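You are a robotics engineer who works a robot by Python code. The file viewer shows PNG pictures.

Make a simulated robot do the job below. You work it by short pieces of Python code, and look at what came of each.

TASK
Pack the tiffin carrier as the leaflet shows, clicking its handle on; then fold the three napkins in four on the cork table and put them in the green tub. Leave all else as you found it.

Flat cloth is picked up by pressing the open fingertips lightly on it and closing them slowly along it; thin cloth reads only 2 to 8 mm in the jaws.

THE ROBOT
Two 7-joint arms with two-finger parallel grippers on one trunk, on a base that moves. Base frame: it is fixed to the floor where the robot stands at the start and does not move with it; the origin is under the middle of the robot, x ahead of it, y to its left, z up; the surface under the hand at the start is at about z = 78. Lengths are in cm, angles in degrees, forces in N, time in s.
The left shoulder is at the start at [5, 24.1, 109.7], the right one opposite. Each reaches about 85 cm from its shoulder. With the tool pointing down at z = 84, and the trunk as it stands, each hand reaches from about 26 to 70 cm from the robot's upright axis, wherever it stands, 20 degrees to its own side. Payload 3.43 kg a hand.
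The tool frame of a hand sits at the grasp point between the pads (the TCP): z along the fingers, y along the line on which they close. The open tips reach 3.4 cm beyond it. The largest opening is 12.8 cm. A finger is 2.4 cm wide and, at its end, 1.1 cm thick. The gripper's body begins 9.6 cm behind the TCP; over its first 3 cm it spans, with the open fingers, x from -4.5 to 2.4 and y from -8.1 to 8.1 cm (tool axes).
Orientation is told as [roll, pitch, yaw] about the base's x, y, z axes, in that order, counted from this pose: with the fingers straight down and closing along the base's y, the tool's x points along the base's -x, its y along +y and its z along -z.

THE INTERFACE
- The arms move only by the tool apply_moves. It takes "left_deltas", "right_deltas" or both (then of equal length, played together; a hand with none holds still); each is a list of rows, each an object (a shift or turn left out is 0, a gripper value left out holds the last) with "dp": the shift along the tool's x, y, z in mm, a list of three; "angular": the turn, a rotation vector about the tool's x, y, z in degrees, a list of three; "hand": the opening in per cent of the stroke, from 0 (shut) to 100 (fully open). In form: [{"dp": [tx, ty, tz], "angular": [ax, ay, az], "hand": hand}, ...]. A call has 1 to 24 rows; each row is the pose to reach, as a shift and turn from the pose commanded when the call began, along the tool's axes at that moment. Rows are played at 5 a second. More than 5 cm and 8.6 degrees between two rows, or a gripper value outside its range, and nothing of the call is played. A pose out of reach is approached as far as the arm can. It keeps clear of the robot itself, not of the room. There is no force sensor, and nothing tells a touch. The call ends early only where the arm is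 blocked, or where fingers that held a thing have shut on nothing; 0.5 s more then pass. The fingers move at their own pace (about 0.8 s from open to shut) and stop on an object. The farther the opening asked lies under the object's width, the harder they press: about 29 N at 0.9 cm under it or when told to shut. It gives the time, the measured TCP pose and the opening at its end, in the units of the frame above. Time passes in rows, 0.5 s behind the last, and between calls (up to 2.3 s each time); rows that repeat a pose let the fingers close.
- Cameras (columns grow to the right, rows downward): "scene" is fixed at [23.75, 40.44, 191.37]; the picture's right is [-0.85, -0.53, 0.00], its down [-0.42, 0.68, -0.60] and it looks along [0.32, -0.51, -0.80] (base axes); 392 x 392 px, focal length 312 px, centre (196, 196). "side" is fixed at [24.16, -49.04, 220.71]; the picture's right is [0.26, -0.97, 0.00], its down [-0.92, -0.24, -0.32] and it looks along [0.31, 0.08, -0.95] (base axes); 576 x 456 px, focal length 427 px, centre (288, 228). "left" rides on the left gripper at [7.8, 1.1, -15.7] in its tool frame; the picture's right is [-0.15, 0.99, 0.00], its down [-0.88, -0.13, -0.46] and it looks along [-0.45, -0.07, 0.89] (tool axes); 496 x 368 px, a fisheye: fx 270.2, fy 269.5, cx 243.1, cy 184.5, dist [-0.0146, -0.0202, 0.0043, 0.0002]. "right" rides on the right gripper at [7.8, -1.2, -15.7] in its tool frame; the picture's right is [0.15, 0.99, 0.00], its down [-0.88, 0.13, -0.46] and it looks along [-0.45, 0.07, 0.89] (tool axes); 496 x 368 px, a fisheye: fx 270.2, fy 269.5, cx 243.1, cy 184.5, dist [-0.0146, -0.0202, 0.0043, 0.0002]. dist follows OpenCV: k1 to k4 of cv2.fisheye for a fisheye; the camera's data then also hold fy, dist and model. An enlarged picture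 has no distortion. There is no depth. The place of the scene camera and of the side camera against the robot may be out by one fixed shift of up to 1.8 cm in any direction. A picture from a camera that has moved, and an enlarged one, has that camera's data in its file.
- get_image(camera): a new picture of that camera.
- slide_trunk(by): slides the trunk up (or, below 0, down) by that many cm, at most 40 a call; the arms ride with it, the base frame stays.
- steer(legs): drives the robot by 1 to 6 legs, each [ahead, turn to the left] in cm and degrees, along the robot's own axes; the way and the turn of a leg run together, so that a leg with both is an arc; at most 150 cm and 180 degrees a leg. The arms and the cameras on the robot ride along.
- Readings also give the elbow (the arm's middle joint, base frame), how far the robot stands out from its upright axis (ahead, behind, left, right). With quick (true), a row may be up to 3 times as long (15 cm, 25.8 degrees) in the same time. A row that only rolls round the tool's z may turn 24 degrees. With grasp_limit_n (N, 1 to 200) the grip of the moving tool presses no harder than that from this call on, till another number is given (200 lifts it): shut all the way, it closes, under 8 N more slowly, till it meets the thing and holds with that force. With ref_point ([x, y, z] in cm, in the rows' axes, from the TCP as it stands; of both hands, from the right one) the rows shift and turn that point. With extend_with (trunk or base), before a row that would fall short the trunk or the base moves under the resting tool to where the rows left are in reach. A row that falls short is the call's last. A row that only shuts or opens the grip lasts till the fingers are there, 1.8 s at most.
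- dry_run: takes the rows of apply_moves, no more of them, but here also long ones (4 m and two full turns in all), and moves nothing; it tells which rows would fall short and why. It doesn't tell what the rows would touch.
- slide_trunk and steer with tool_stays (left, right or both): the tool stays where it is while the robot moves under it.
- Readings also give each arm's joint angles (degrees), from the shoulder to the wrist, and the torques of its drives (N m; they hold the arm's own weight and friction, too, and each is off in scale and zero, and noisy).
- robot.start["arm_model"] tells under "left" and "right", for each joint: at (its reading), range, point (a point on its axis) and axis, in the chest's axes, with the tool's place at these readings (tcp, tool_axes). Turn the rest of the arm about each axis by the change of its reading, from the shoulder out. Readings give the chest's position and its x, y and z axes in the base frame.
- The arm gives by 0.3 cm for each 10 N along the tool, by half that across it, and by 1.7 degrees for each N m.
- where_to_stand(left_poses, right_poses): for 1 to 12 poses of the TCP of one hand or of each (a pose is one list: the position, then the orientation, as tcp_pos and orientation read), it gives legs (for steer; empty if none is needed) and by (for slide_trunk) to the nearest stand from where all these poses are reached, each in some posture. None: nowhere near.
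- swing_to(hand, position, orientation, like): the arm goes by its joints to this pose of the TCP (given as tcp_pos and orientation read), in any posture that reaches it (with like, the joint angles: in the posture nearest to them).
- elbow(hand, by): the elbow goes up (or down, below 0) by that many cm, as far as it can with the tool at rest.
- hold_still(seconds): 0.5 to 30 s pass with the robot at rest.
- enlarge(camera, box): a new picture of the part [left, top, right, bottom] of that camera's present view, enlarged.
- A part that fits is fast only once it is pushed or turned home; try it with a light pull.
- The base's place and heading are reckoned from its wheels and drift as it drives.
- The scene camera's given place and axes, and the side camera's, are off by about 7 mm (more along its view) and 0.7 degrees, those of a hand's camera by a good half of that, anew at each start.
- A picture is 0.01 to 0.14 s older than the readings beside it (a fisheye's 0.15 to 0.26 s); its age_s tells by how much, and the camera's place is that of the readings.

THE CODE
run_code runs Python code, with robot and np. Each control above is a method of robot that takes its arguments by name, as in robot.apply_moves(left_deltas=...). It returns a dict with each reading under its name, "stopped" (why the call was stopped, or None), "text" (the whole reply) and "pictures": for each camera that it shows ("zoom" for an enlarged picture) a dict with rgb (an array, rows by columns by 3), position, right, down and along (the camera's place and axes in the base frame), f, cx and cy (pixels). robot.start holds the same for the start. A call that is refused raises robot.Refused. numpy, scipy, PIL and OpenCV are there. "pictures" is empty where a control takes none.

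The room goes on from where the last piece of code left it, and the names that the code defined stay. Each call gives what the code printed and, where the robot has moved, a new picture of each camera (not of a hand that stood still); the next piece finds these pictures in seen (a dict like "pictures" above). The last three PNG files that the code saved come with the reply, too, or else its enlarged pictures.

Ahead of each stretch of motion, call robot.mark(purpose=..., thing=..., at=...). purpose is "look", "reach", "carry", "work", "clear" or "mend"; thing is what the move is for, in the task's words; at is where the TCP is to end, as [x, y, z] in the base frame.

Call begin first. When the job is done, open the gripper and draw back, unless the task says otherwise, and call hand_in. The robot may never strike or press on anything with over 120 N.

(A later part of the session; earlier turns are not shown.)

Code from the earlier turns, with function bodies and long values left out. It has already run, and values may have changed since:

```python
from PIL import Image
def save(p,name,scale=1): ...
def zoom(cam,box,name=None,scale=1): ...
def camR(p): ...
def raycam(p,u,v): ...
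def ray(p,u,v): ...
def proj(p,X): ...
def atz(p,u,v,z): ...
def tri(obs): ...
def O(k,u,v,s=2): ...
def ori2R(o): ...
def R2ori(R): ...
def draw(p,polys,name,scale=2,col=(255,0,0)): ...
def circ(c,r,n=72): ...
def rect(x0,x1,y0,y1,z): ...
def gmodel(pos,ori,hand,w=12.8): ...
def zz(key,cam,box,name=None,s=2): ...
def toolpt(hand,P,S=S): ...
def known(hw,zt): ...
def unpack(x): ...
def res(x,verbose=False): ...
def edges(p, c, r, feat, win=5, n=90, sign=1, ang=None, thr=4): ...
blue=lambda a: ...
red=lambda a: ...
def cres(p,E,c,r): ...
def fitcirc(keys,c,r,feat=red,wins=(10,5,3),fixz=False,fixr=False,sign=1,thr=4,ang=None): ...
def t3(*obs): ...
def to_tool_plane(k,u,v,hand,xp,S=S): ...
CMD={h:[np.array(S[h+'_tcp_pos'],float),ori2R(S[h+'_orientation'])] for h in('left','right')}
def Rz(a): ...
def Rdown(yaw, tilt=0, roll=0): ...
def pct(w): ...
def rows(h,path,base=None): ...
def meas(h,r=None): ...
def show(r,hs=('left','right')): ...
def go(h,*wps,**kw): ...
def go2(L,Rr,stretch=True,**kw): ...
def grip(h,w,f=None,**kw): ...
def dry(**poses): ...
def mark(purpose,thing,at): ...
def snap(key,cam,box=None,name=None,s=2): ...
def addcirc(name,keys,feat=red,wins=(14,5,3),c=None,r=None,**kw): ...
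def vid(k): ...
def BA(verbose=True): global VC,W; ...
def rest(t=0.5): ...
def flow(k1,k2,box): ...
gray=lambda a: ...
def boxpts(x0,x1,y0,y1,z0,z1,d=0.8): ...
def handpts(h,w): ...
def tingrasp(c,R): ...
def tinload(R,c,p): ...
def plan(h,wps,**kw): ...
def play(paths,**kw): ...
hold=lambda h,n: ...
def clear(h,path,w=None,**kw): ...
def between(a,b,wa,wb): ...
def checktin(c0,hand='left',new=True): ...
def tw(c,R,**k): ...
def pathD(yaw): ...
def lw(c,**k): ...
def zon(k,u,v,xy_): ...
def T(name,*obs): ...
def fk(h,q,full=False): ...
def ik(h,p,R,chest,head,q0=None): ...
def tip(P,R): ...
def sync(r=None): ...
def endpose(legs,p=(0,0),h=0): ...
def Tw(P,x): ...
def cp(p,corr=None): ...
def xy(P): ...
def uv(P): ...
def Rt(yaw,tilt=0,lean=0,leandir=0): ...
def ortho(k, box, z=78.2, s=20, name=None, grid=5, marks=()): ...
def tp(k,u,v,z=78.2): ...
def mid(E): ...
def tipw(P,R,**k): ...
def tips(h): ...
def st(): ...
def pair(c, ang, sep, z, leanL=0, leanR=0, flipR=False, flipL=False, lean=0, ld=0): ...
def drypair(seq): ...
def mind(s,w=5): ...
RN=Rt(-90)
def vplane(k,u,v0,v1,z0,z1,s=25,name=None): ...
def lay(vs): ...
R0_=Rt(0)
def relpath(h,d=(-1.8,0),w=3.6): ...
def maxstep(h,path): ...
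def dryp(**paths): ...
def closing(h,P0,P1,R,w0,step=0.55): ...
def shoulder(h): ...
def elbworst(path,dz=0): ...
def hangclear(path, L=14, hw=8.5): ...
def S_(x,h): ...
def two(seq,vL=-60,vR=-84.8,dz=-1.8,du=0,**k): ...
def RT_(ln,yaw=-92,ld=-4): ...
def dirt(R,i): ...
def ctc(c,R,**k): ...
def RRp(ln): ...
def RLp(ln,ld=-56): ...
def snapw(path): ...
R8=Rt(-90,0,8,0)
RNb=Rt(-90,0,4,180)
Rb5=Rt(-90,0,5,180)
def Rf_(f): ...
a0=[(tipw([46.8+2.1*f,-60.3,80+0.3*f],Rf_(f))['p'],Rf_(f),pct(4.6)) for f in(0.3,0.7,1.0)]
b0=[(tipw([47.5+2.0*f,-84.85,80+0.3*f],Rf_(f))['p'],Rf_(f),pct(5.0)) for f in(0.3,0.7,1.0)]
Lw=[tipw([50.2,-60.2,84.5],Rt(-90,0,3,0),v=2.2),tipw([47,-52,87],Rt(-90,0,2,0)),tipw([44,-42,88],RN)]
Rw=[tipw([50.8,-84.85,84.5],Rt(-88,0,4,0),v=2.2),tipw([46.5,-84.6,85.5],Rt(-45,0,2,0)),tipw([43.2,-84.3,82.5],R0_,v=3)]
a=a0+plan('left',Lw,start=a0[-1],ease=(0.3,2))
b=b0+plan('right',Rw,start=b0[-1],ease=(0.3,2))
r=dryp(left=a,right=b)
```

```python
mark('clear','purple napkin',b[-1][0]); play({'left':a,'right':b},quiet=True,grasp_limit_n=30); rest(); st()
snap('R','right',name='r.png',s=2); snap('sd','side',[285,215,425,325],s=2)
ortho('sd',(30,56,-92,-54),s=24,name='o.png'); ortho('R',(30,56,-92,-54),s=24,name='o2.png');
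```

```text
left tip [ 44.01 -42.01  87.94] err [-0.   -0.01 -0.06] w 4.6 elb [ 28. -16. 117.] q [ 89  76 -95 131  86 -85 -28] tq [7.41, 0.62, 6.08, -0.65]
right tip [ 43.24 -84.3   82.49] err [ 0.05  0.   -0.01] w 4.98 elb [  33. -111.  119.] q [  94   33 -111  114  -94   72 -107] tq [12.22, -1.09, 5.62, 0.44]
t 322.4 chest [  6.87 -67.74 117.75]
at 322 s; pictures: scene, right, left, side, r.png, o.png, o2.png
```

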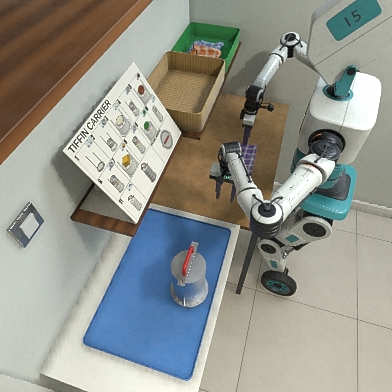

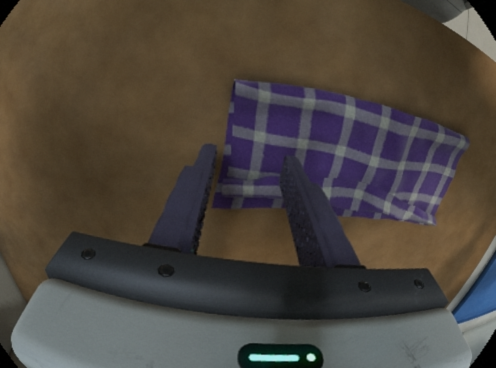

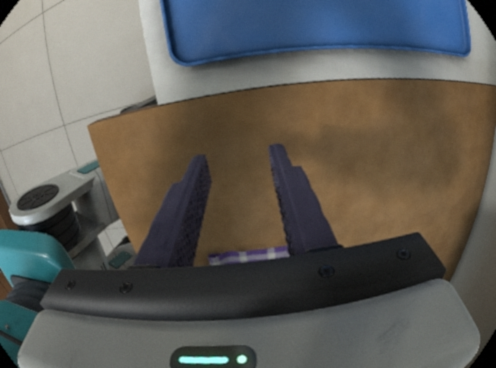

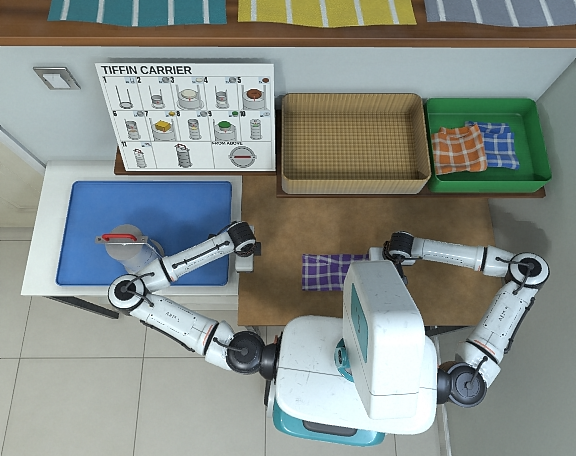

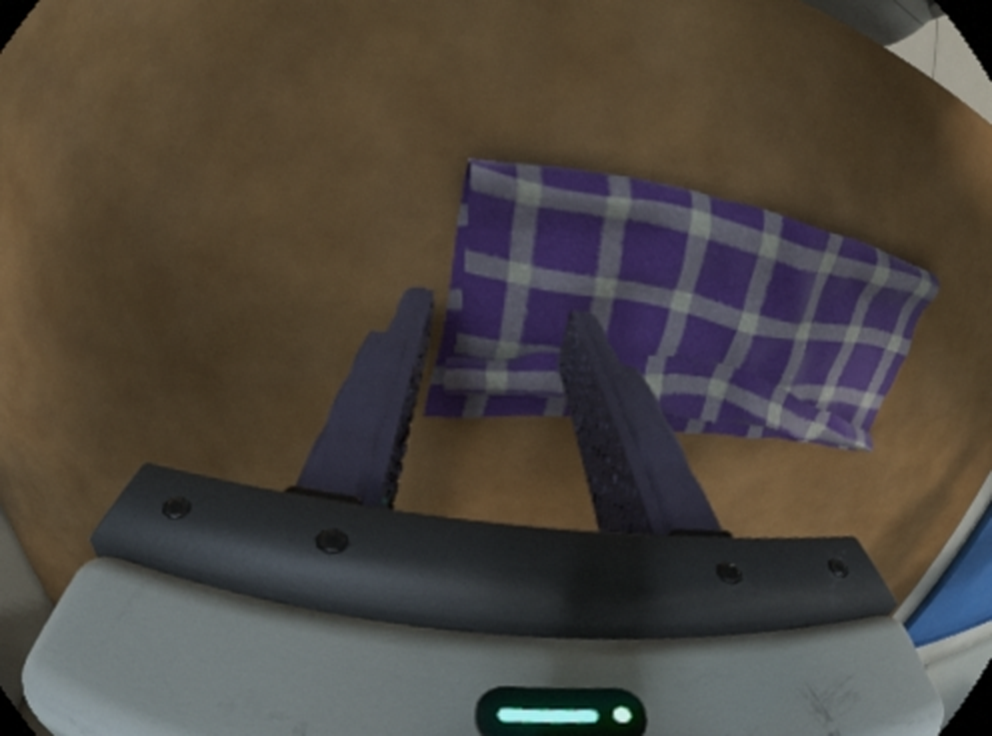

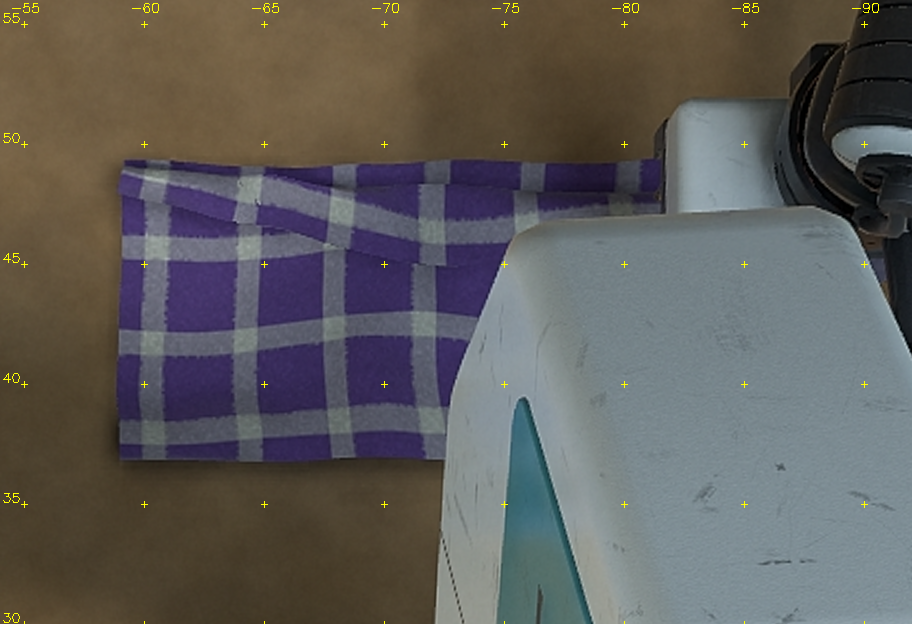

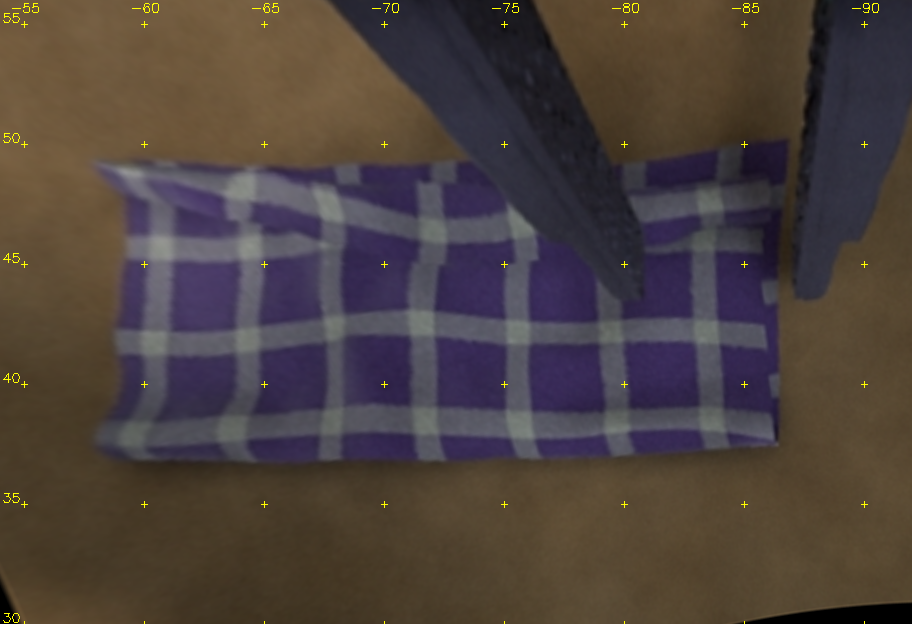

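```python
R3=Rt(0,4)
w=[tipw([43,-78.5,81],R0_,w=10.5,v=2.5),tipw([43,-77,79.2],R0_,w=10.5,v=1.5),tipw([43.3,-77,78.42],R0_,v=0.8),tipw([48,-77,78.42],R0_,v=1.3),tipw([51.8,-77,78.5],R3,v=1.3),tipw([51.8,-77.5,81],R3,v=1.5),tipw([43.5,-84,82.5],R0_,w=5,v=3)]
b=plan('right',w,smooth=0.3); clear('right',b); maxstep('right',b); print(np.array([uv(p+3.4*R[:,2]) for p,R,_ in b]).round(2)); r=dryp(right=b)
```

```text
right 19 {'shelf2': (1.6, 13), 'basket': (2.3, 13), 'tubF': (10.1, 15), 'tubL': (10.0, 15)}
right max step cm/deg/offaxis [2.8 1.4 1.4]
[[ 43.16 -83.16  82.2 ]
 [ 43.08 -80.87  81.61]
 [ 43.01 -78.69  80.98]
 [ 43.   -77.62  79.95]
 [ 43.09 -77.    78.98]
 [ 43.57 -77.    78.43]
 [ 44.79 -77.    78.42]
 [ 46.01 -77.    78.42]
 [ 47.24 -77.    78.42]
 [ 48.5  -77.    78.43]
 [ 49.82 -77.    78.46]
 [ 51.13 -77.    78.48]
 [ 51.8  -77.14  79.18]
 [ 51.8  -77.41  80.57]
 [ 50.25 -78.71  81.28]
 [ 48.   -80.48  81.68]
 [ 45.75 -82.24  82.09]
 [ 44.06 -83.56  82.4 ]
 [ 43.5  -84.    82.5 ]]
every row is in reach
at 322 s; pictures: scene, side
```

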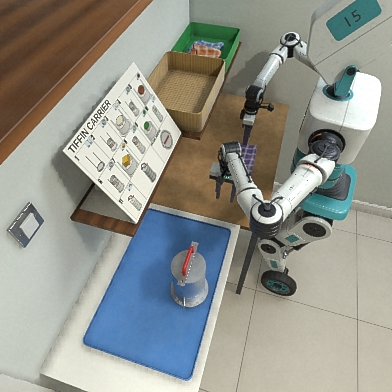

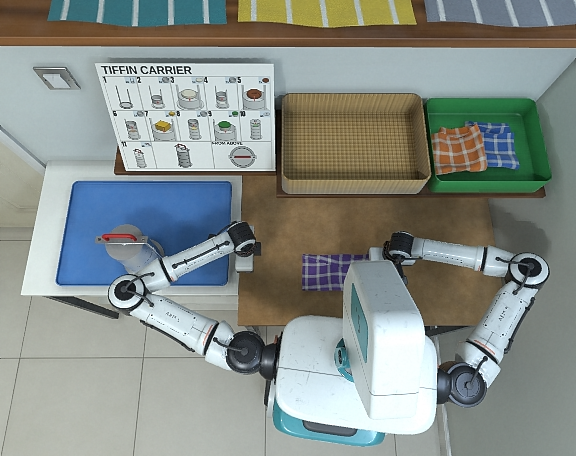

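```python
mark('mend','purple napkin',b[11][0]); play({'right':b[:10]},quiet=True); rest(); st()
snap('R','right',name='r.png',s=2); ortho('R',(30,56,-92,-54),s=24,name='o2.png');
```

```text
left tip [ 44.02 -42.    87.94] err [-0.    0.   -0.06] w 4.6 elb [ 28. -16. 117.] q [ 89  76 -95 131  86 -85 -28] tq [7.55, 0.64, 6.14, -0.64]
right tip [ 48.53 -76.99  78.47] err [0.03 0.01 0.04] w 10.49 elb [  38. -103.  116.] q [  88   16 -110   95  -94   70 -108] tq [14.16, -0.24, 6.48, 0.17]
t 325.2 chest [  6.87 -67.74 117.79]
at 325 s; pictures: scene, right, side, r.png, o2.png
```

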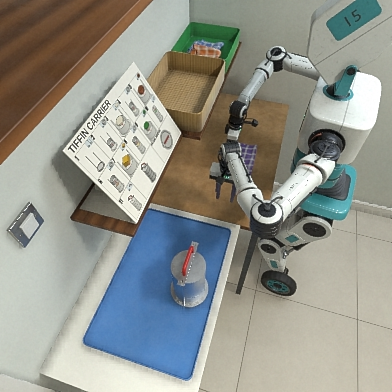

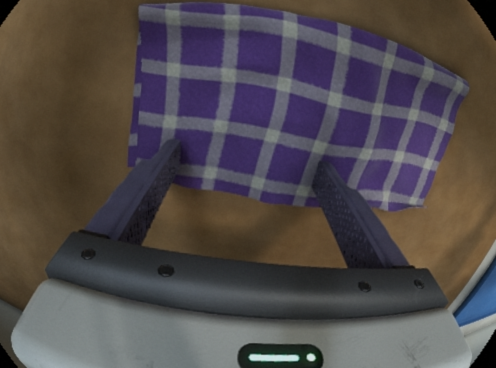

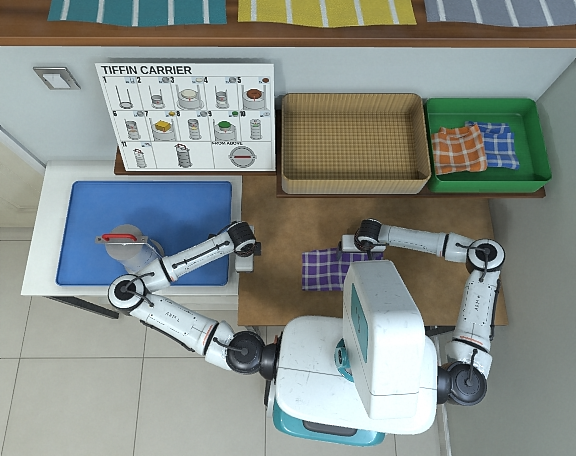

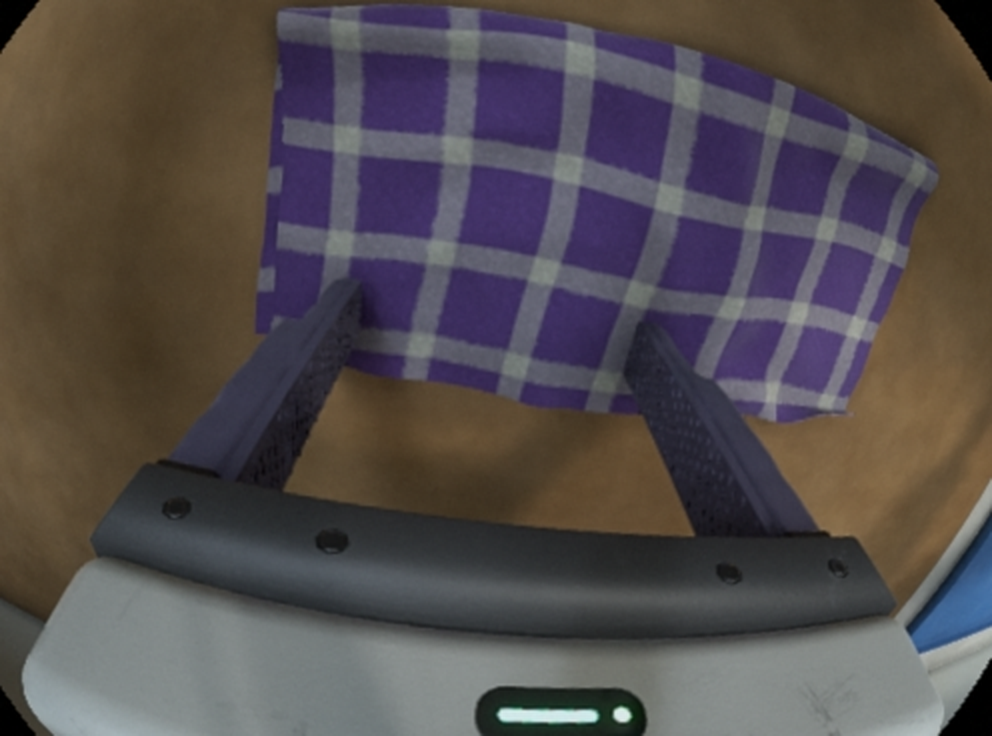

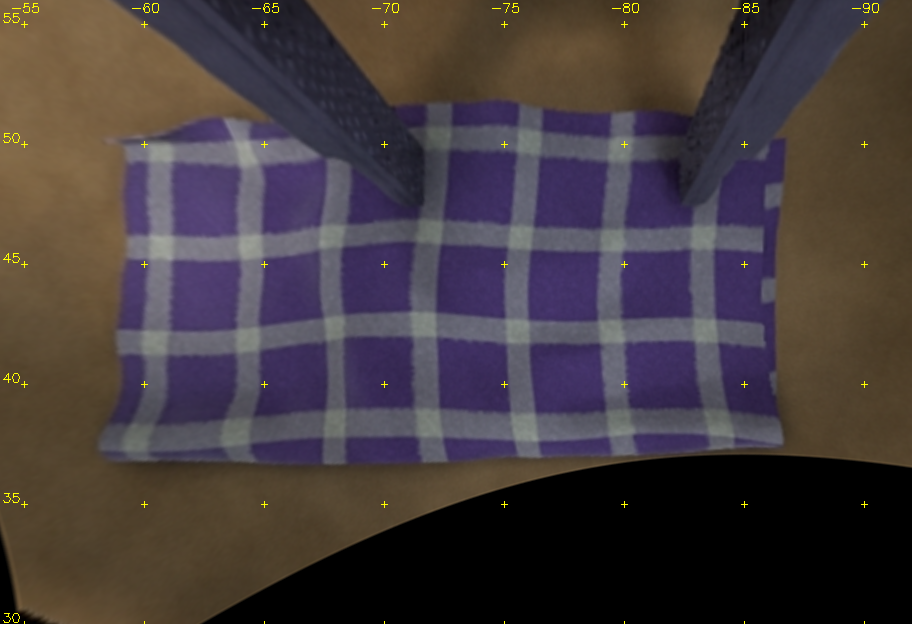

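```python
Rs=Rt(0,0,0.7,90)
P0=[43.9,-84.6,78.0];P1=[43.9,-82.5,78.0]
b=plan('right',[tipw([48.3,-77.3,80.3],R0_,v=1.5),tipw([44.3,-84,81],Rs,v=2.5,w=4.6),tipw([43.9,-84.6,79.3],Rs,v=1.2),tipw(P0,Rs,v=0.8)],smooth=0.4)
cb=closing('right',P0,P1,Rs,4.6)
print(np.array([[*uv(p+3.4*R[:,2]),g*0.128] for p,R,g in b]).round(1))
mark('reach','purple napkin',cb[-1][0])
play({'right':b+[b[-1]]+cb},quiet=True,grasp_limit_n=15); rest(); st()
snap('R','right',name='r.png',s=2); ortho('R',(30,56,-92,-54),s=24,name='o2.png'); snap('Rz','right',[190,70,320,200],name='z.png',s=2);
```

```text
[[ 48.4 -77.1  79.1  10.5]
 [ 48.1 -77.6  80.2  10.4]
 [ 47.1 -79.3  80.5   8.7]
 [ 45.9 -81.2  80.7   7. ]
 [ 44.8 -83.1  80.9   5.4]
 [ 44.2 -84.2  80.5   4.6]
 [ 44.  -84.5  79.5   4.6]
 [ 43.9 -84.6  78.7   4.6]
 [ 43.9 -84.6  78.2   4.6]
 [ 43.9 -84.6  78.    4.6]]
left tip [ 43.99 -42.    87.94] err [-0.03  0.   -0.06] w 4.6 elb [ 28. -16. 117.] q [ 89  76 -95 131  86 -86 -28] tq [7.33, 0.69, 6.04, -0.23]
right tip [ 43.9  -82.35  78.16] err [-0.04  0.13  0.16] w 0.34 elb [  35. -109.  116.] q [  89   29 -113  109  -99   67 -105] tq [11.38, -0.11, 4.01, -0.39]
t 330.5 chest [  6.84 -67.72 117.64]
at 331 s; pictures: scene, right, side, r.png, o2.png, z.png
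```

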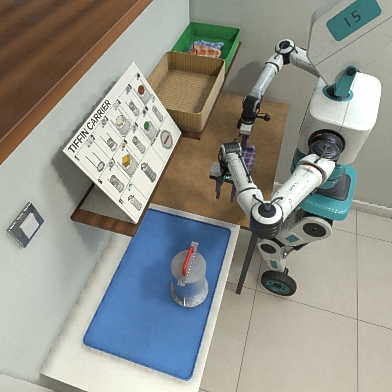

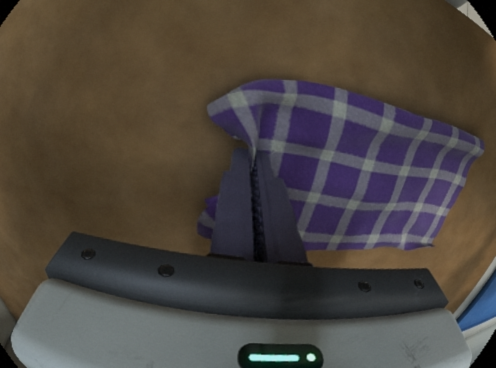

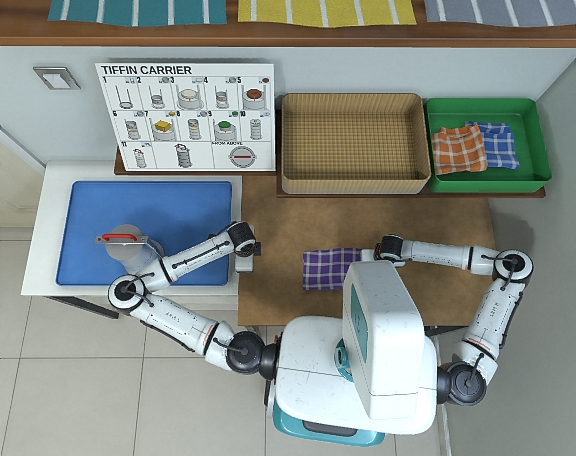

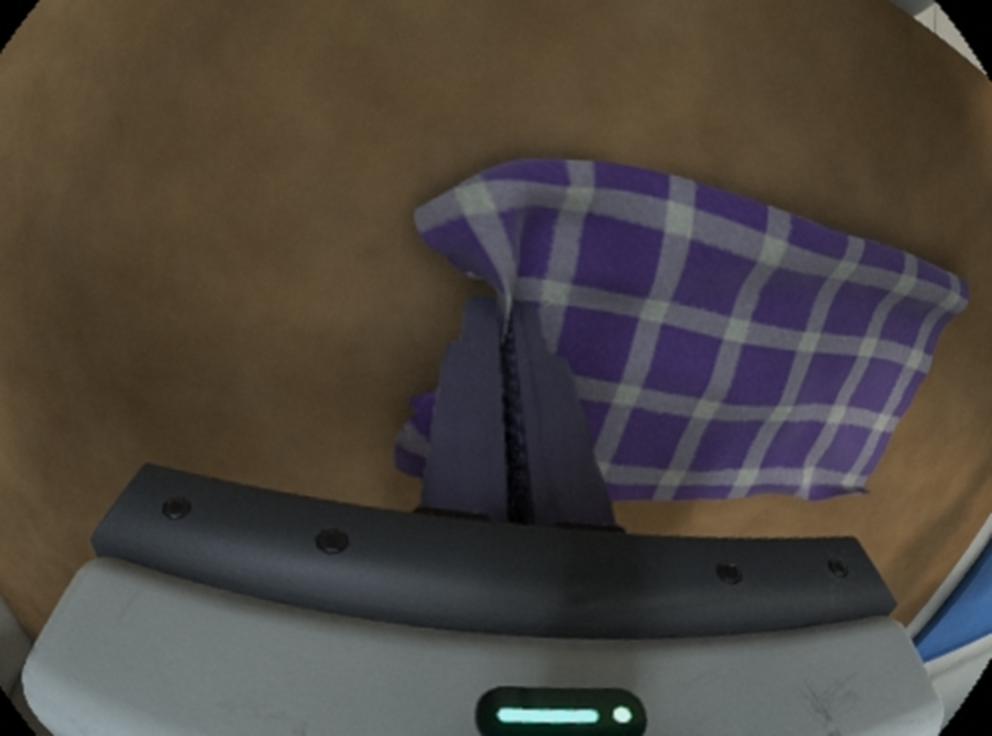

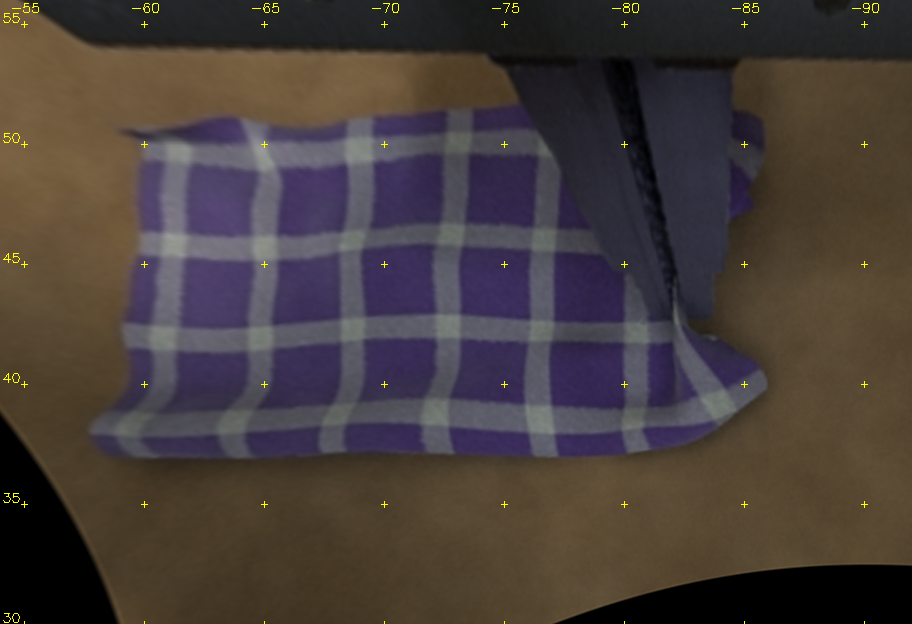

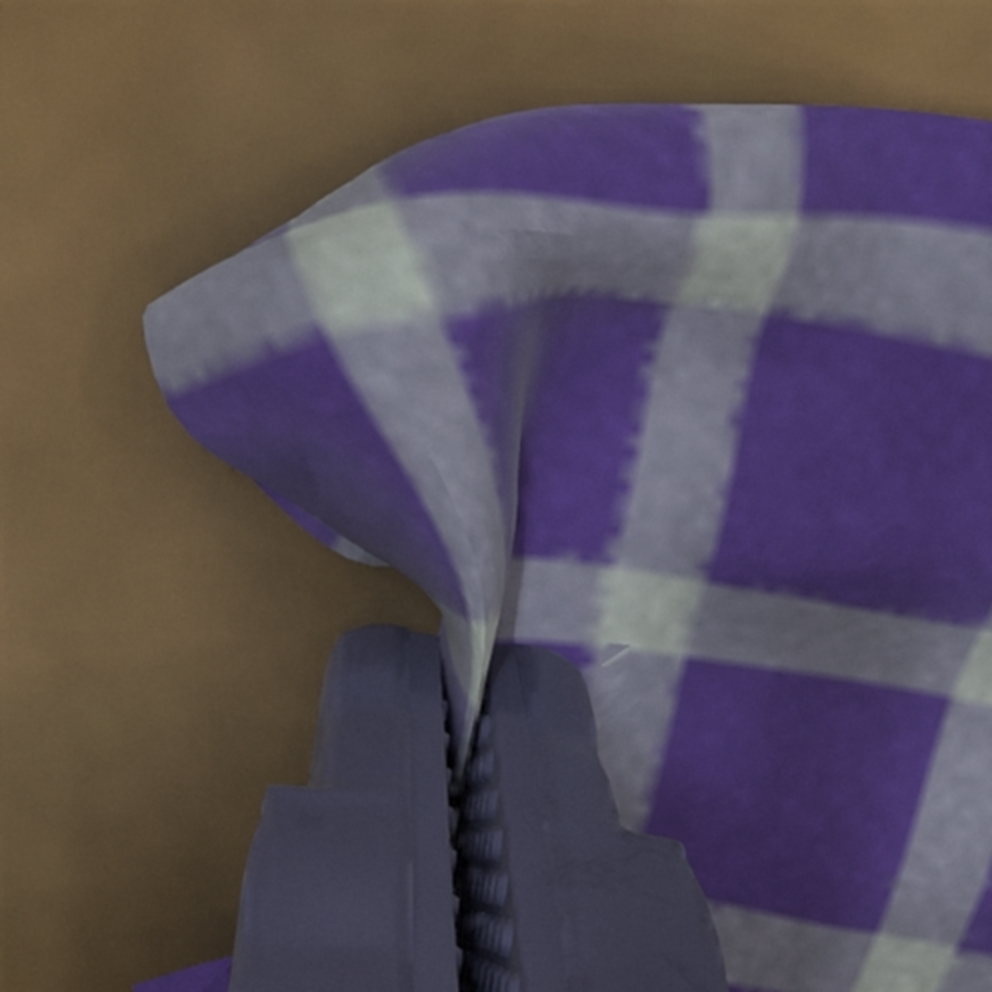

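```python
Rf=Rt(0,0,12,-90)
w=[tipw([43.85,-80.6,81.8],R0_,v=2),tipw([43.6,-73.5,86.2],Rt(0,0,5,-90),v=2.2),tipw([43.3,-67.3,84.0],Rt(0,0,10,-90),v=2.2),tipw([43.2,-63.2,80.3],Rf,v=1.8)]
b=plan('right',w); between([CMD['left']+[0]],b,4.6,0); r=dryp(right=b+[(tipw([43.2,-61,81],Rt(0,0,7,-90))['p'],Rt(0,0,7,-90),None)])
if 'every' in r['text']:
    mark('work','purple napkin',b[-1][0]); play({'right':b},quiet=True); rest(); st()
    snap('R','right',name='r.png',s=2); ortho('R',(30,56,-82,-52),s=24,name='o2.png'); snap('sd','side',[285,225,365,305],s=2); ortho('sd',(30,56,-82,-52),s=24,name='o.png')
```

```text
hands [30. 28. 27. 24. 22. 19. 17. 14. 11.  9.  8.  7.  6.  5.]
every row is in reach
left tip [ 44.02 -42.    87.94] err [-0.    0.   -0.06] w 4.6 elb [ 28. -16. 117.] q [ 89  76 -95 131  86 -86 -28] tq [7.32, 0.88, 6.28, -0.37]
right tip [ 43.22 -63.16  80.3 ] err [0.01 0.03 0.  ] w 0.34 elb [ 39. -86. 116.] q [  88  -16 -109   77  -89   84  -94] tq [12.57, -0.05, 5.98, -0.31]
t 334.2 chest [  6.87 -67.74 117.64]
at 334 s; pictures: scene, right, side, r.png, o2.png, o.png
```

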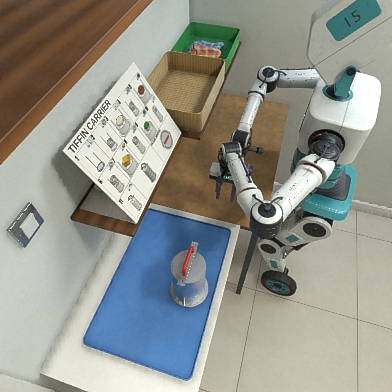

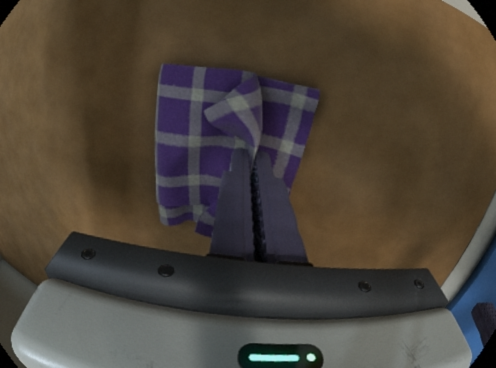

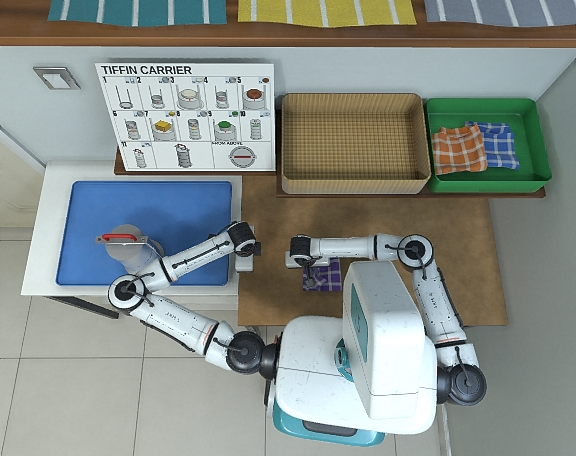

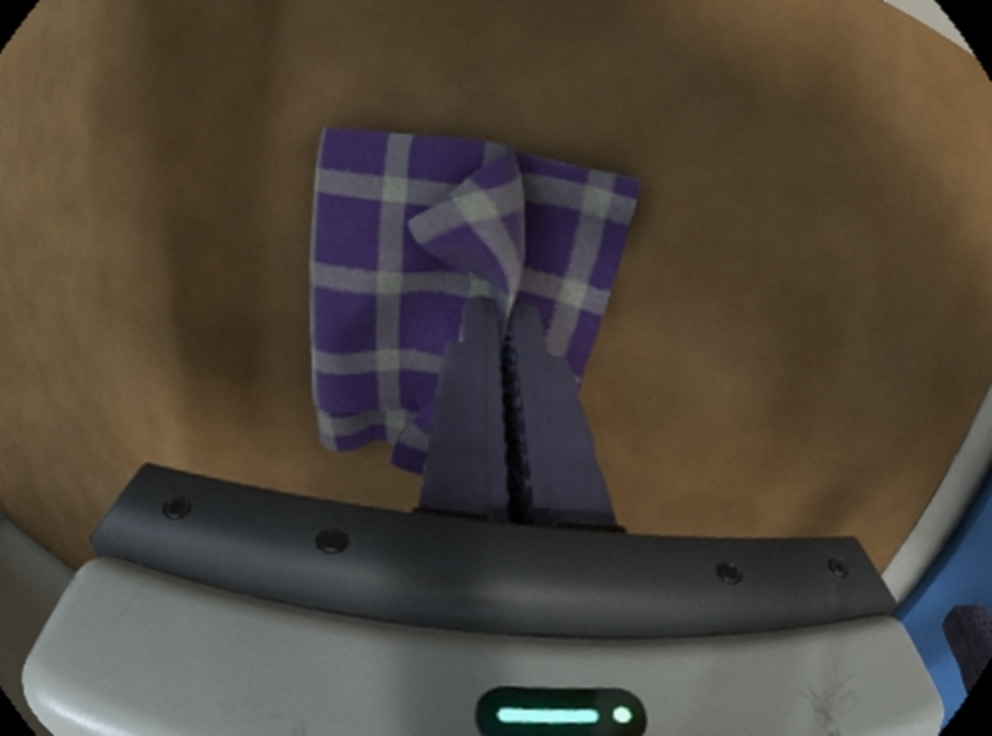

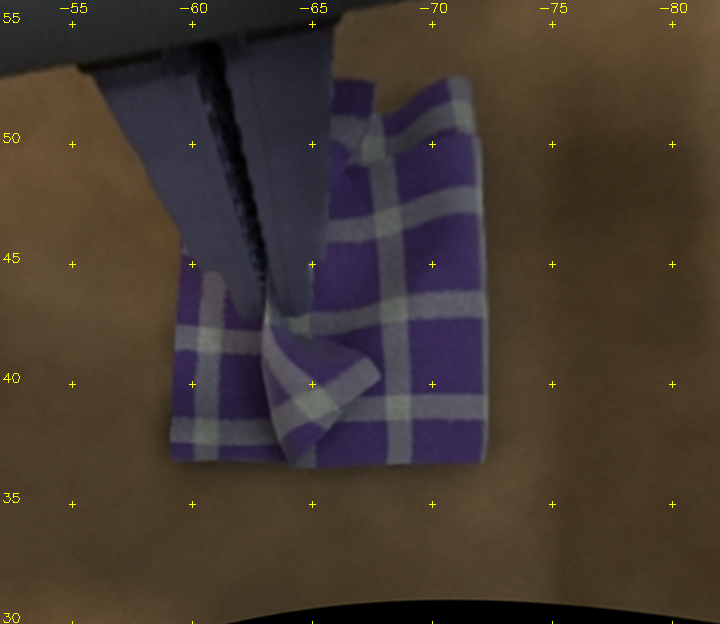

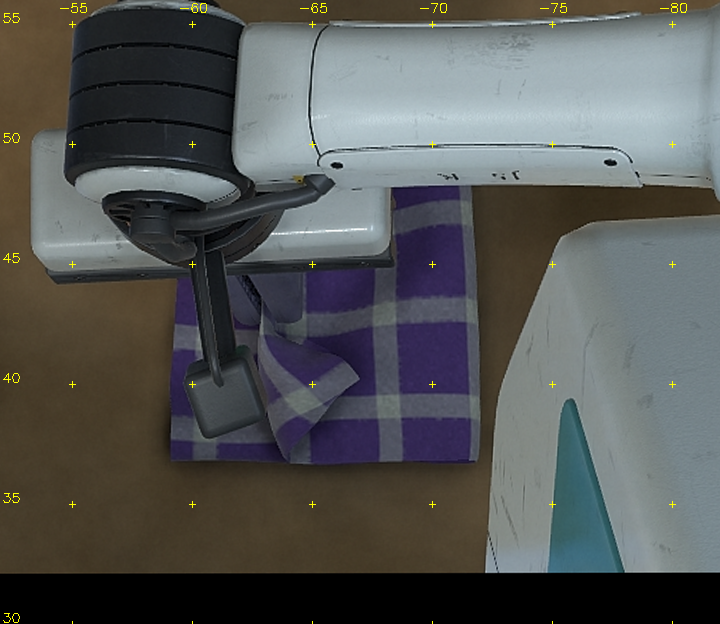

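```python
b=[]
for f in(0.3,0.7,1.0):
    R=Rt(0,0,12-5*f,-90); b.append((tipw([43.2,-63.2+2.3*f,80.3+0.2*f],R)['p'],R,pct(4.6)))
b+=plan('right',[tipw([43.2,-59.5,82],Rt(0,0,4,-90),v=1.5),tipw([43.2,-60,84.5],Rt(0,0,3,-90),v=2),tipw([43.5,-69.5,84],R0_,v=3.5)],start=b[-1],ease=(0.3,2))
b=[(p,Q,pct(4.6)) for p,Q,g in b]
between([CMD['left']+[0]],b,4.6,5); maxstep('right',b); r=dryp(right=b)
if 'every' in r['text']:
    mark('clear','purple napkin',b[-1][0]); play({'right':b},quiet=True,grasp_limit_n=30); rest(); st()
    snap('R','right',name='r.png',s=2); ortho('R',(30,56,-82,-52),s=24,name='o2.png'); snap('sd','side',[285,225,365,305],s=2); ortho('sd',(30,56,-82,-52),s=24,name='o.png')
```

```text
hands [ 5.  5.  5.  5.  5.  6.  9. 13. 15. 16.]
right max step cm/deg/offaxis [3.2 2.  2. ]
every row is in reach
left tip [ 43.99 -41.98  87.98] err [-0.03  0.02 -0.02] w 4.6 elb [ 28. -16. 117.] q [ 89  76 -95 131  86 -86 -28] tq [7.41, 0.28, 5.99, -0.43]
right tip [ 43.5  -69.48  84.02] err [-0.02  0.02  0.02] w 4.64 elb [ 39. -98. 119.] q [  93    7 -105  100  -90   75  -95] tq [13.39, -0.31, 6.85, -0.68]
t 337.1 chest [  6.86 -67.75 117.61]
at 337 s; pictures: scene, right, side, r.png, o2.png, o.png
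```

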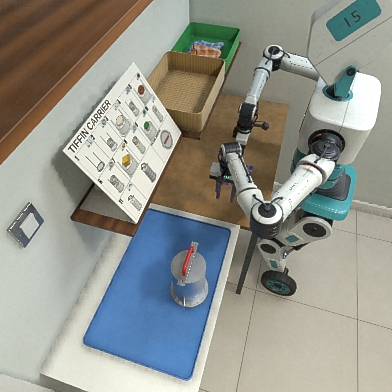

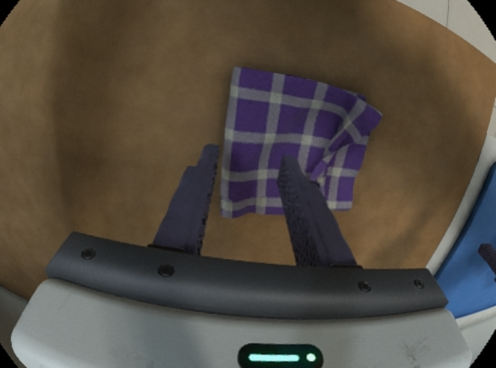

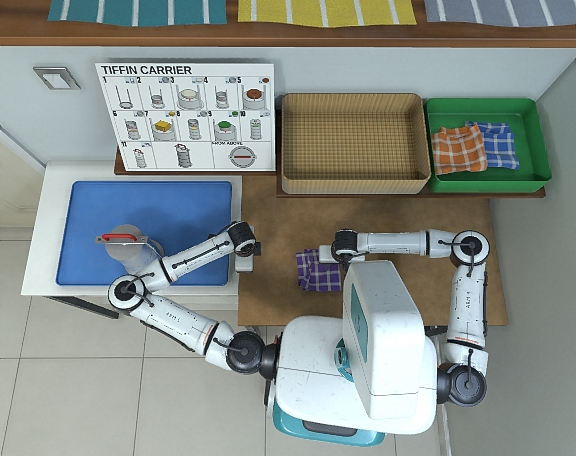

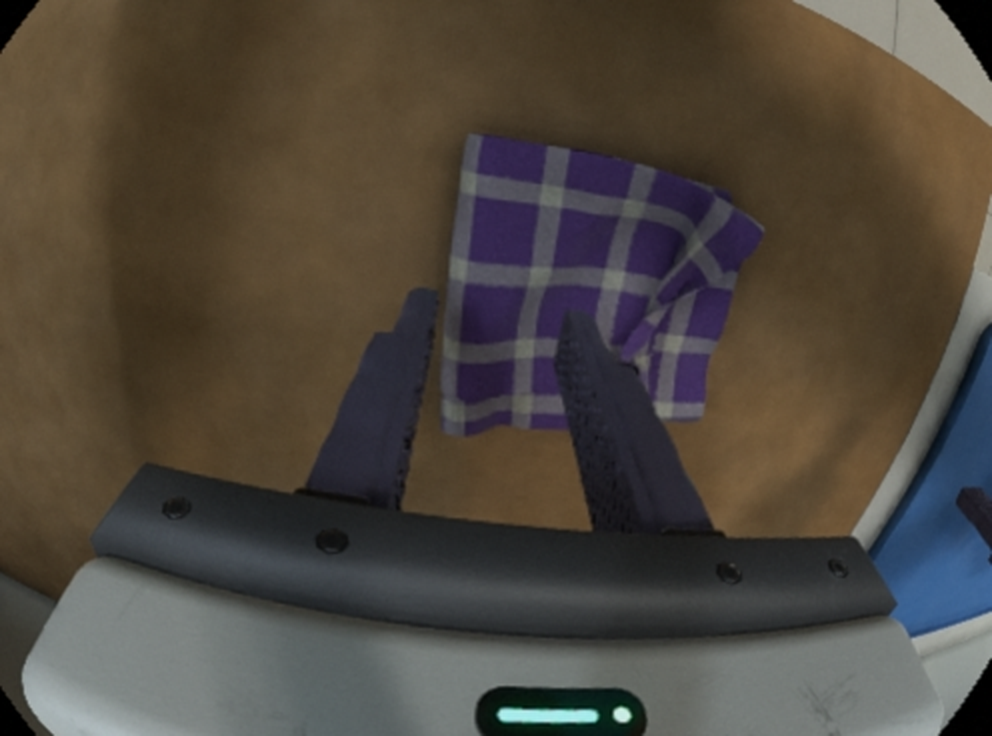

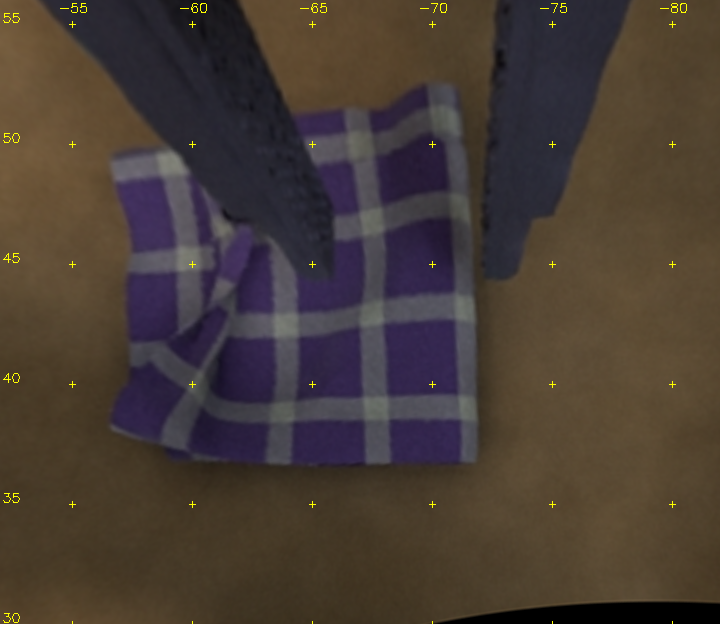

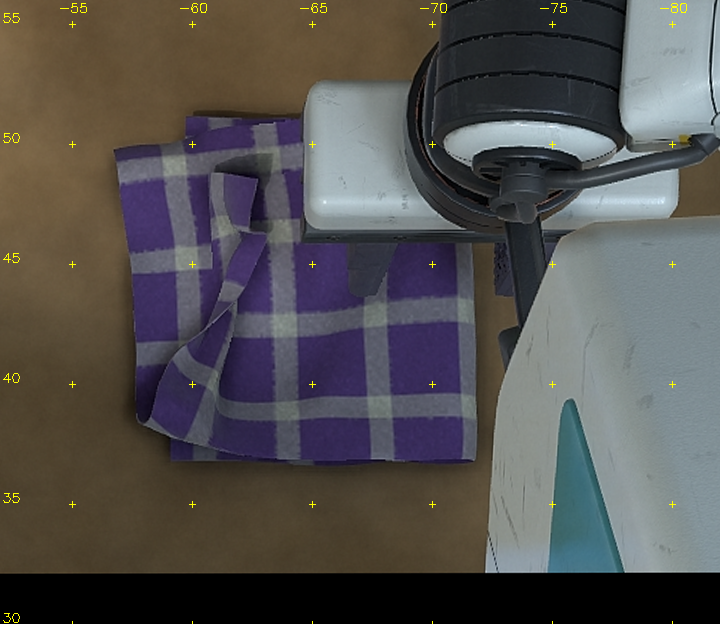

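```python
Rk=Rt(0,0,10,-90)
w=[tipw([46,-68.5,81],Rk,v=2),tipw([46,-67.7,79.5],Rk,v=1.2),tipw([46,-61,79.5],Rk,v=1.4),tipw([46,-60.3,80.2],Rt(0,0,8,-90),v=1.0),tipw([45.5,-60.8,83.5],Rt(0,0,5,-90),v=2),tipw([44,-70.3,83.5],R0_,v=3.5)]
b=plan('right',w,smooth=0.3); between([CMD['left']+[0]],b,4.6,5); clear('right',b); maxstep('right',b); r=dryp(right=b)
if 'every' in r['text']:
    mark('mend','purple napkin',w[3]['p']); play({'right':b},quiet=True); rest(); st()
    snap('R','right',name='r.png',s=2); ortho('R',(30,56,-82,-52),s=24,name='o2.png'); snap('sd','side',[285,225,365,305],s=2); ortho('sd',(30,56,-82,-52),s=24,name='o.png')
```

```text
hands [15. 13. 11. 11. 10.  8.  7.  6.  4.  4.  5.  6.  9. 13. 16. 17.]
right 16 {'shelf2': (5.4, 2), 'basket': (6.0, 10)}
right max step cm/deg/offaxis [3.3 4.5 4.5]
every row is in reach
left tip [ 44.   -41.99  87.99] err [-0.02  0.01 -0.01] w 4.6 elb [ 28. -16. 117.] q [ 89  76 -95 131  86 -85 -28] tq [7.33, 0.44, 6.06, -0.47]
right tip [ 43.96 -70.31  83.5 ] err [-0.04 -0.02  0.  ] w 4.64 elb [  39. -100.  115.] q [ 85  10 -99 100 -96  82 -96] tq [13.53, -1.68, 6.71, -0.31]
t 341.6 chest [  6.86 -67.75 117.89]
at 342 s; pictures: scene, right, side, r.png, o2.png, o.png
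```

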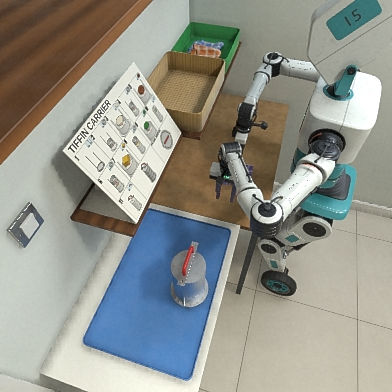

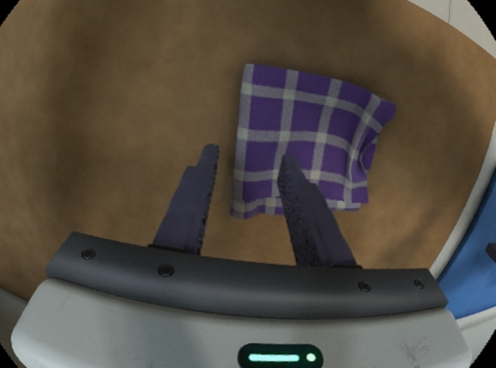

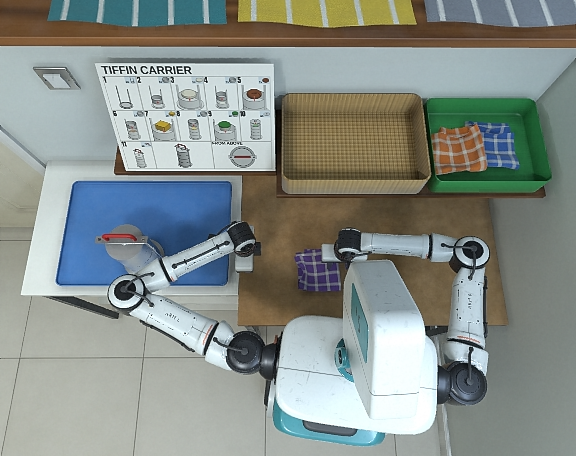

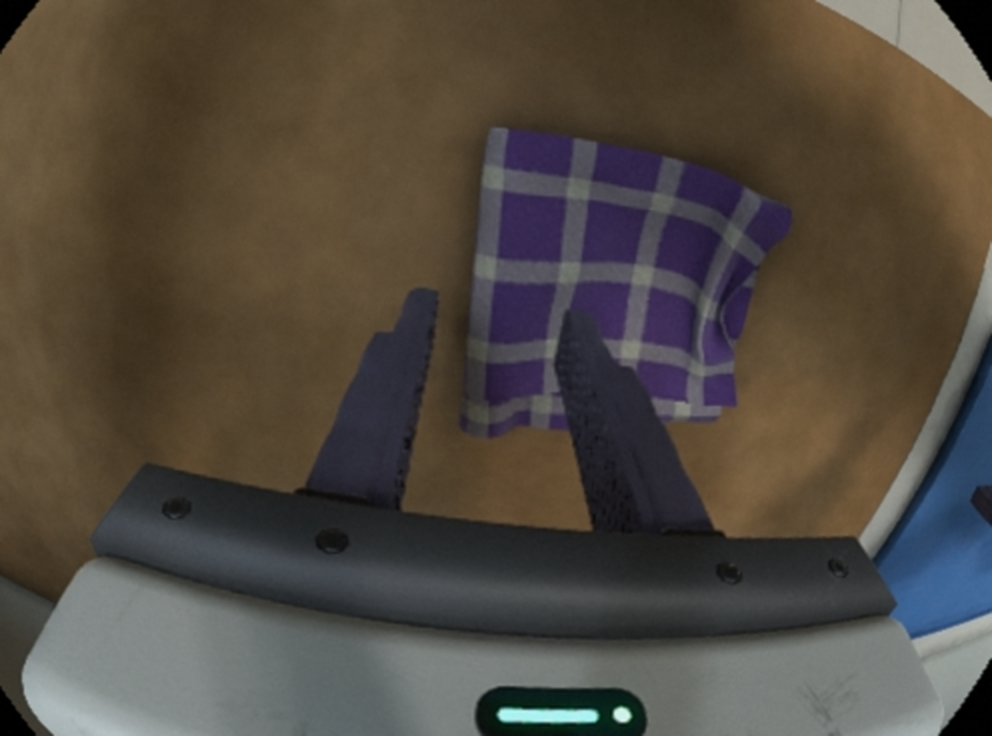

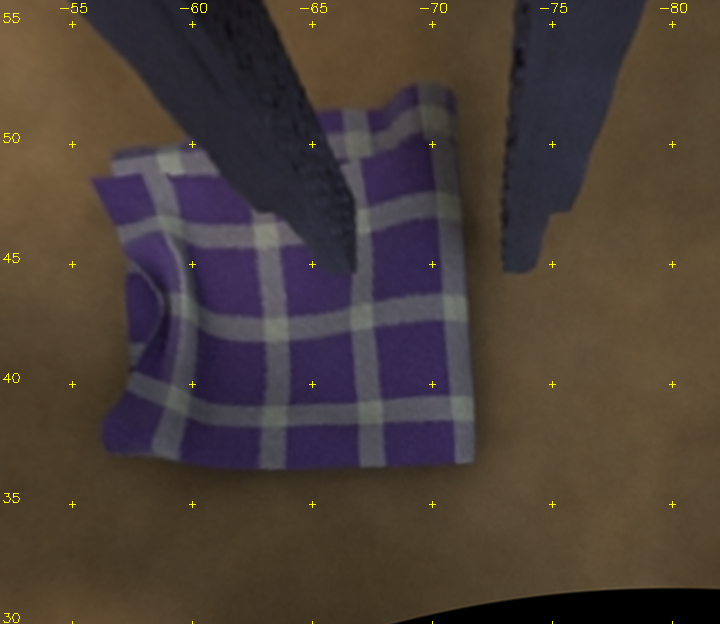

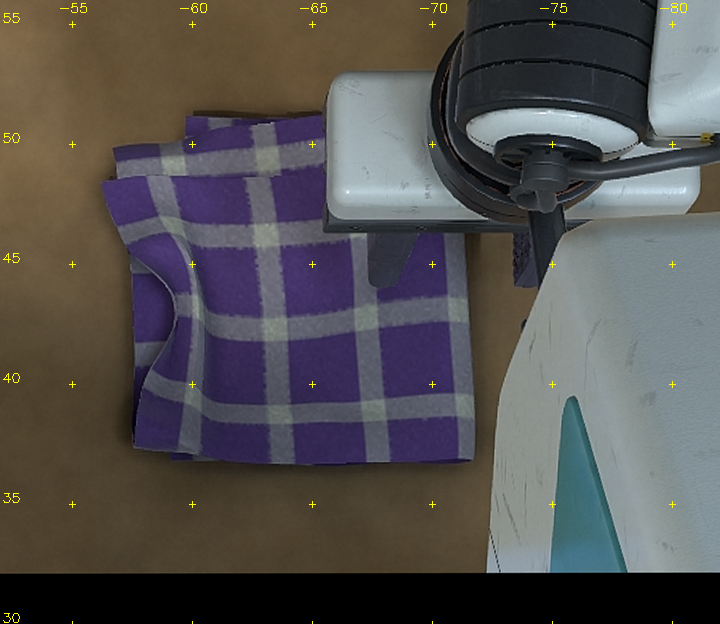

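```python
R1=Rt(0,0,1.0,90);Rs=Rt(0,0,2.5,90)
b=plan('right',[tipw([43.7,-69.6,79.6],R1,v=2,w=6.0),tipw([43.7,-69.6,78.12],R1,v=0.8)])
b+=[b[-1]]
b+=plan('right',[tipw([43.7,-71.6,78.12],R1,v=0.7,w=6.0)],start=b[-1],ease=(0.5,0.5))
cb=closing('right',[43.7,-71.6,78.1],[43.7,-68.75,78.05],Rs,6.0,step=0.6)
mark('reach','purple napkin',cb[-1][0]); print(len(b)+len(cb))
play({'right':b+cb},quiet=True,grasp_limit_n=15); rest(); st()
snap('R','right',name='r.png',s=2); ortho('R',(30,56,-82,-52),s=24,name='o2.png'); snap('sd','side',[285,225,365,305],s=2); ortho('sd',(30,56,-82,-52),s=24,name='o.png');
```

```text
20
left tip [ 43.96 -42.    88.  ] err [-0.05 -0.01  0.  ] w 4.6 elb [ 28. -16. 117.] q [ 89  76 -95 131  86 -85 -28] tq [7.01, 0.77, 6.16, -0.32]
right tip [ 43.7  -68.68  78.21] err [-0.03  0.06  0.16] w 0.95 elb [ 38. -99. 112.] q [  80    8 -102   97 -102   75  -96] tq [11.16, -1.09, 5.18, 0.57]
t 346.6 chest [  6.83 -67.75 117.89]
at 347 s; pictures: scene, right, side, r.png, o2.png, o.png
```

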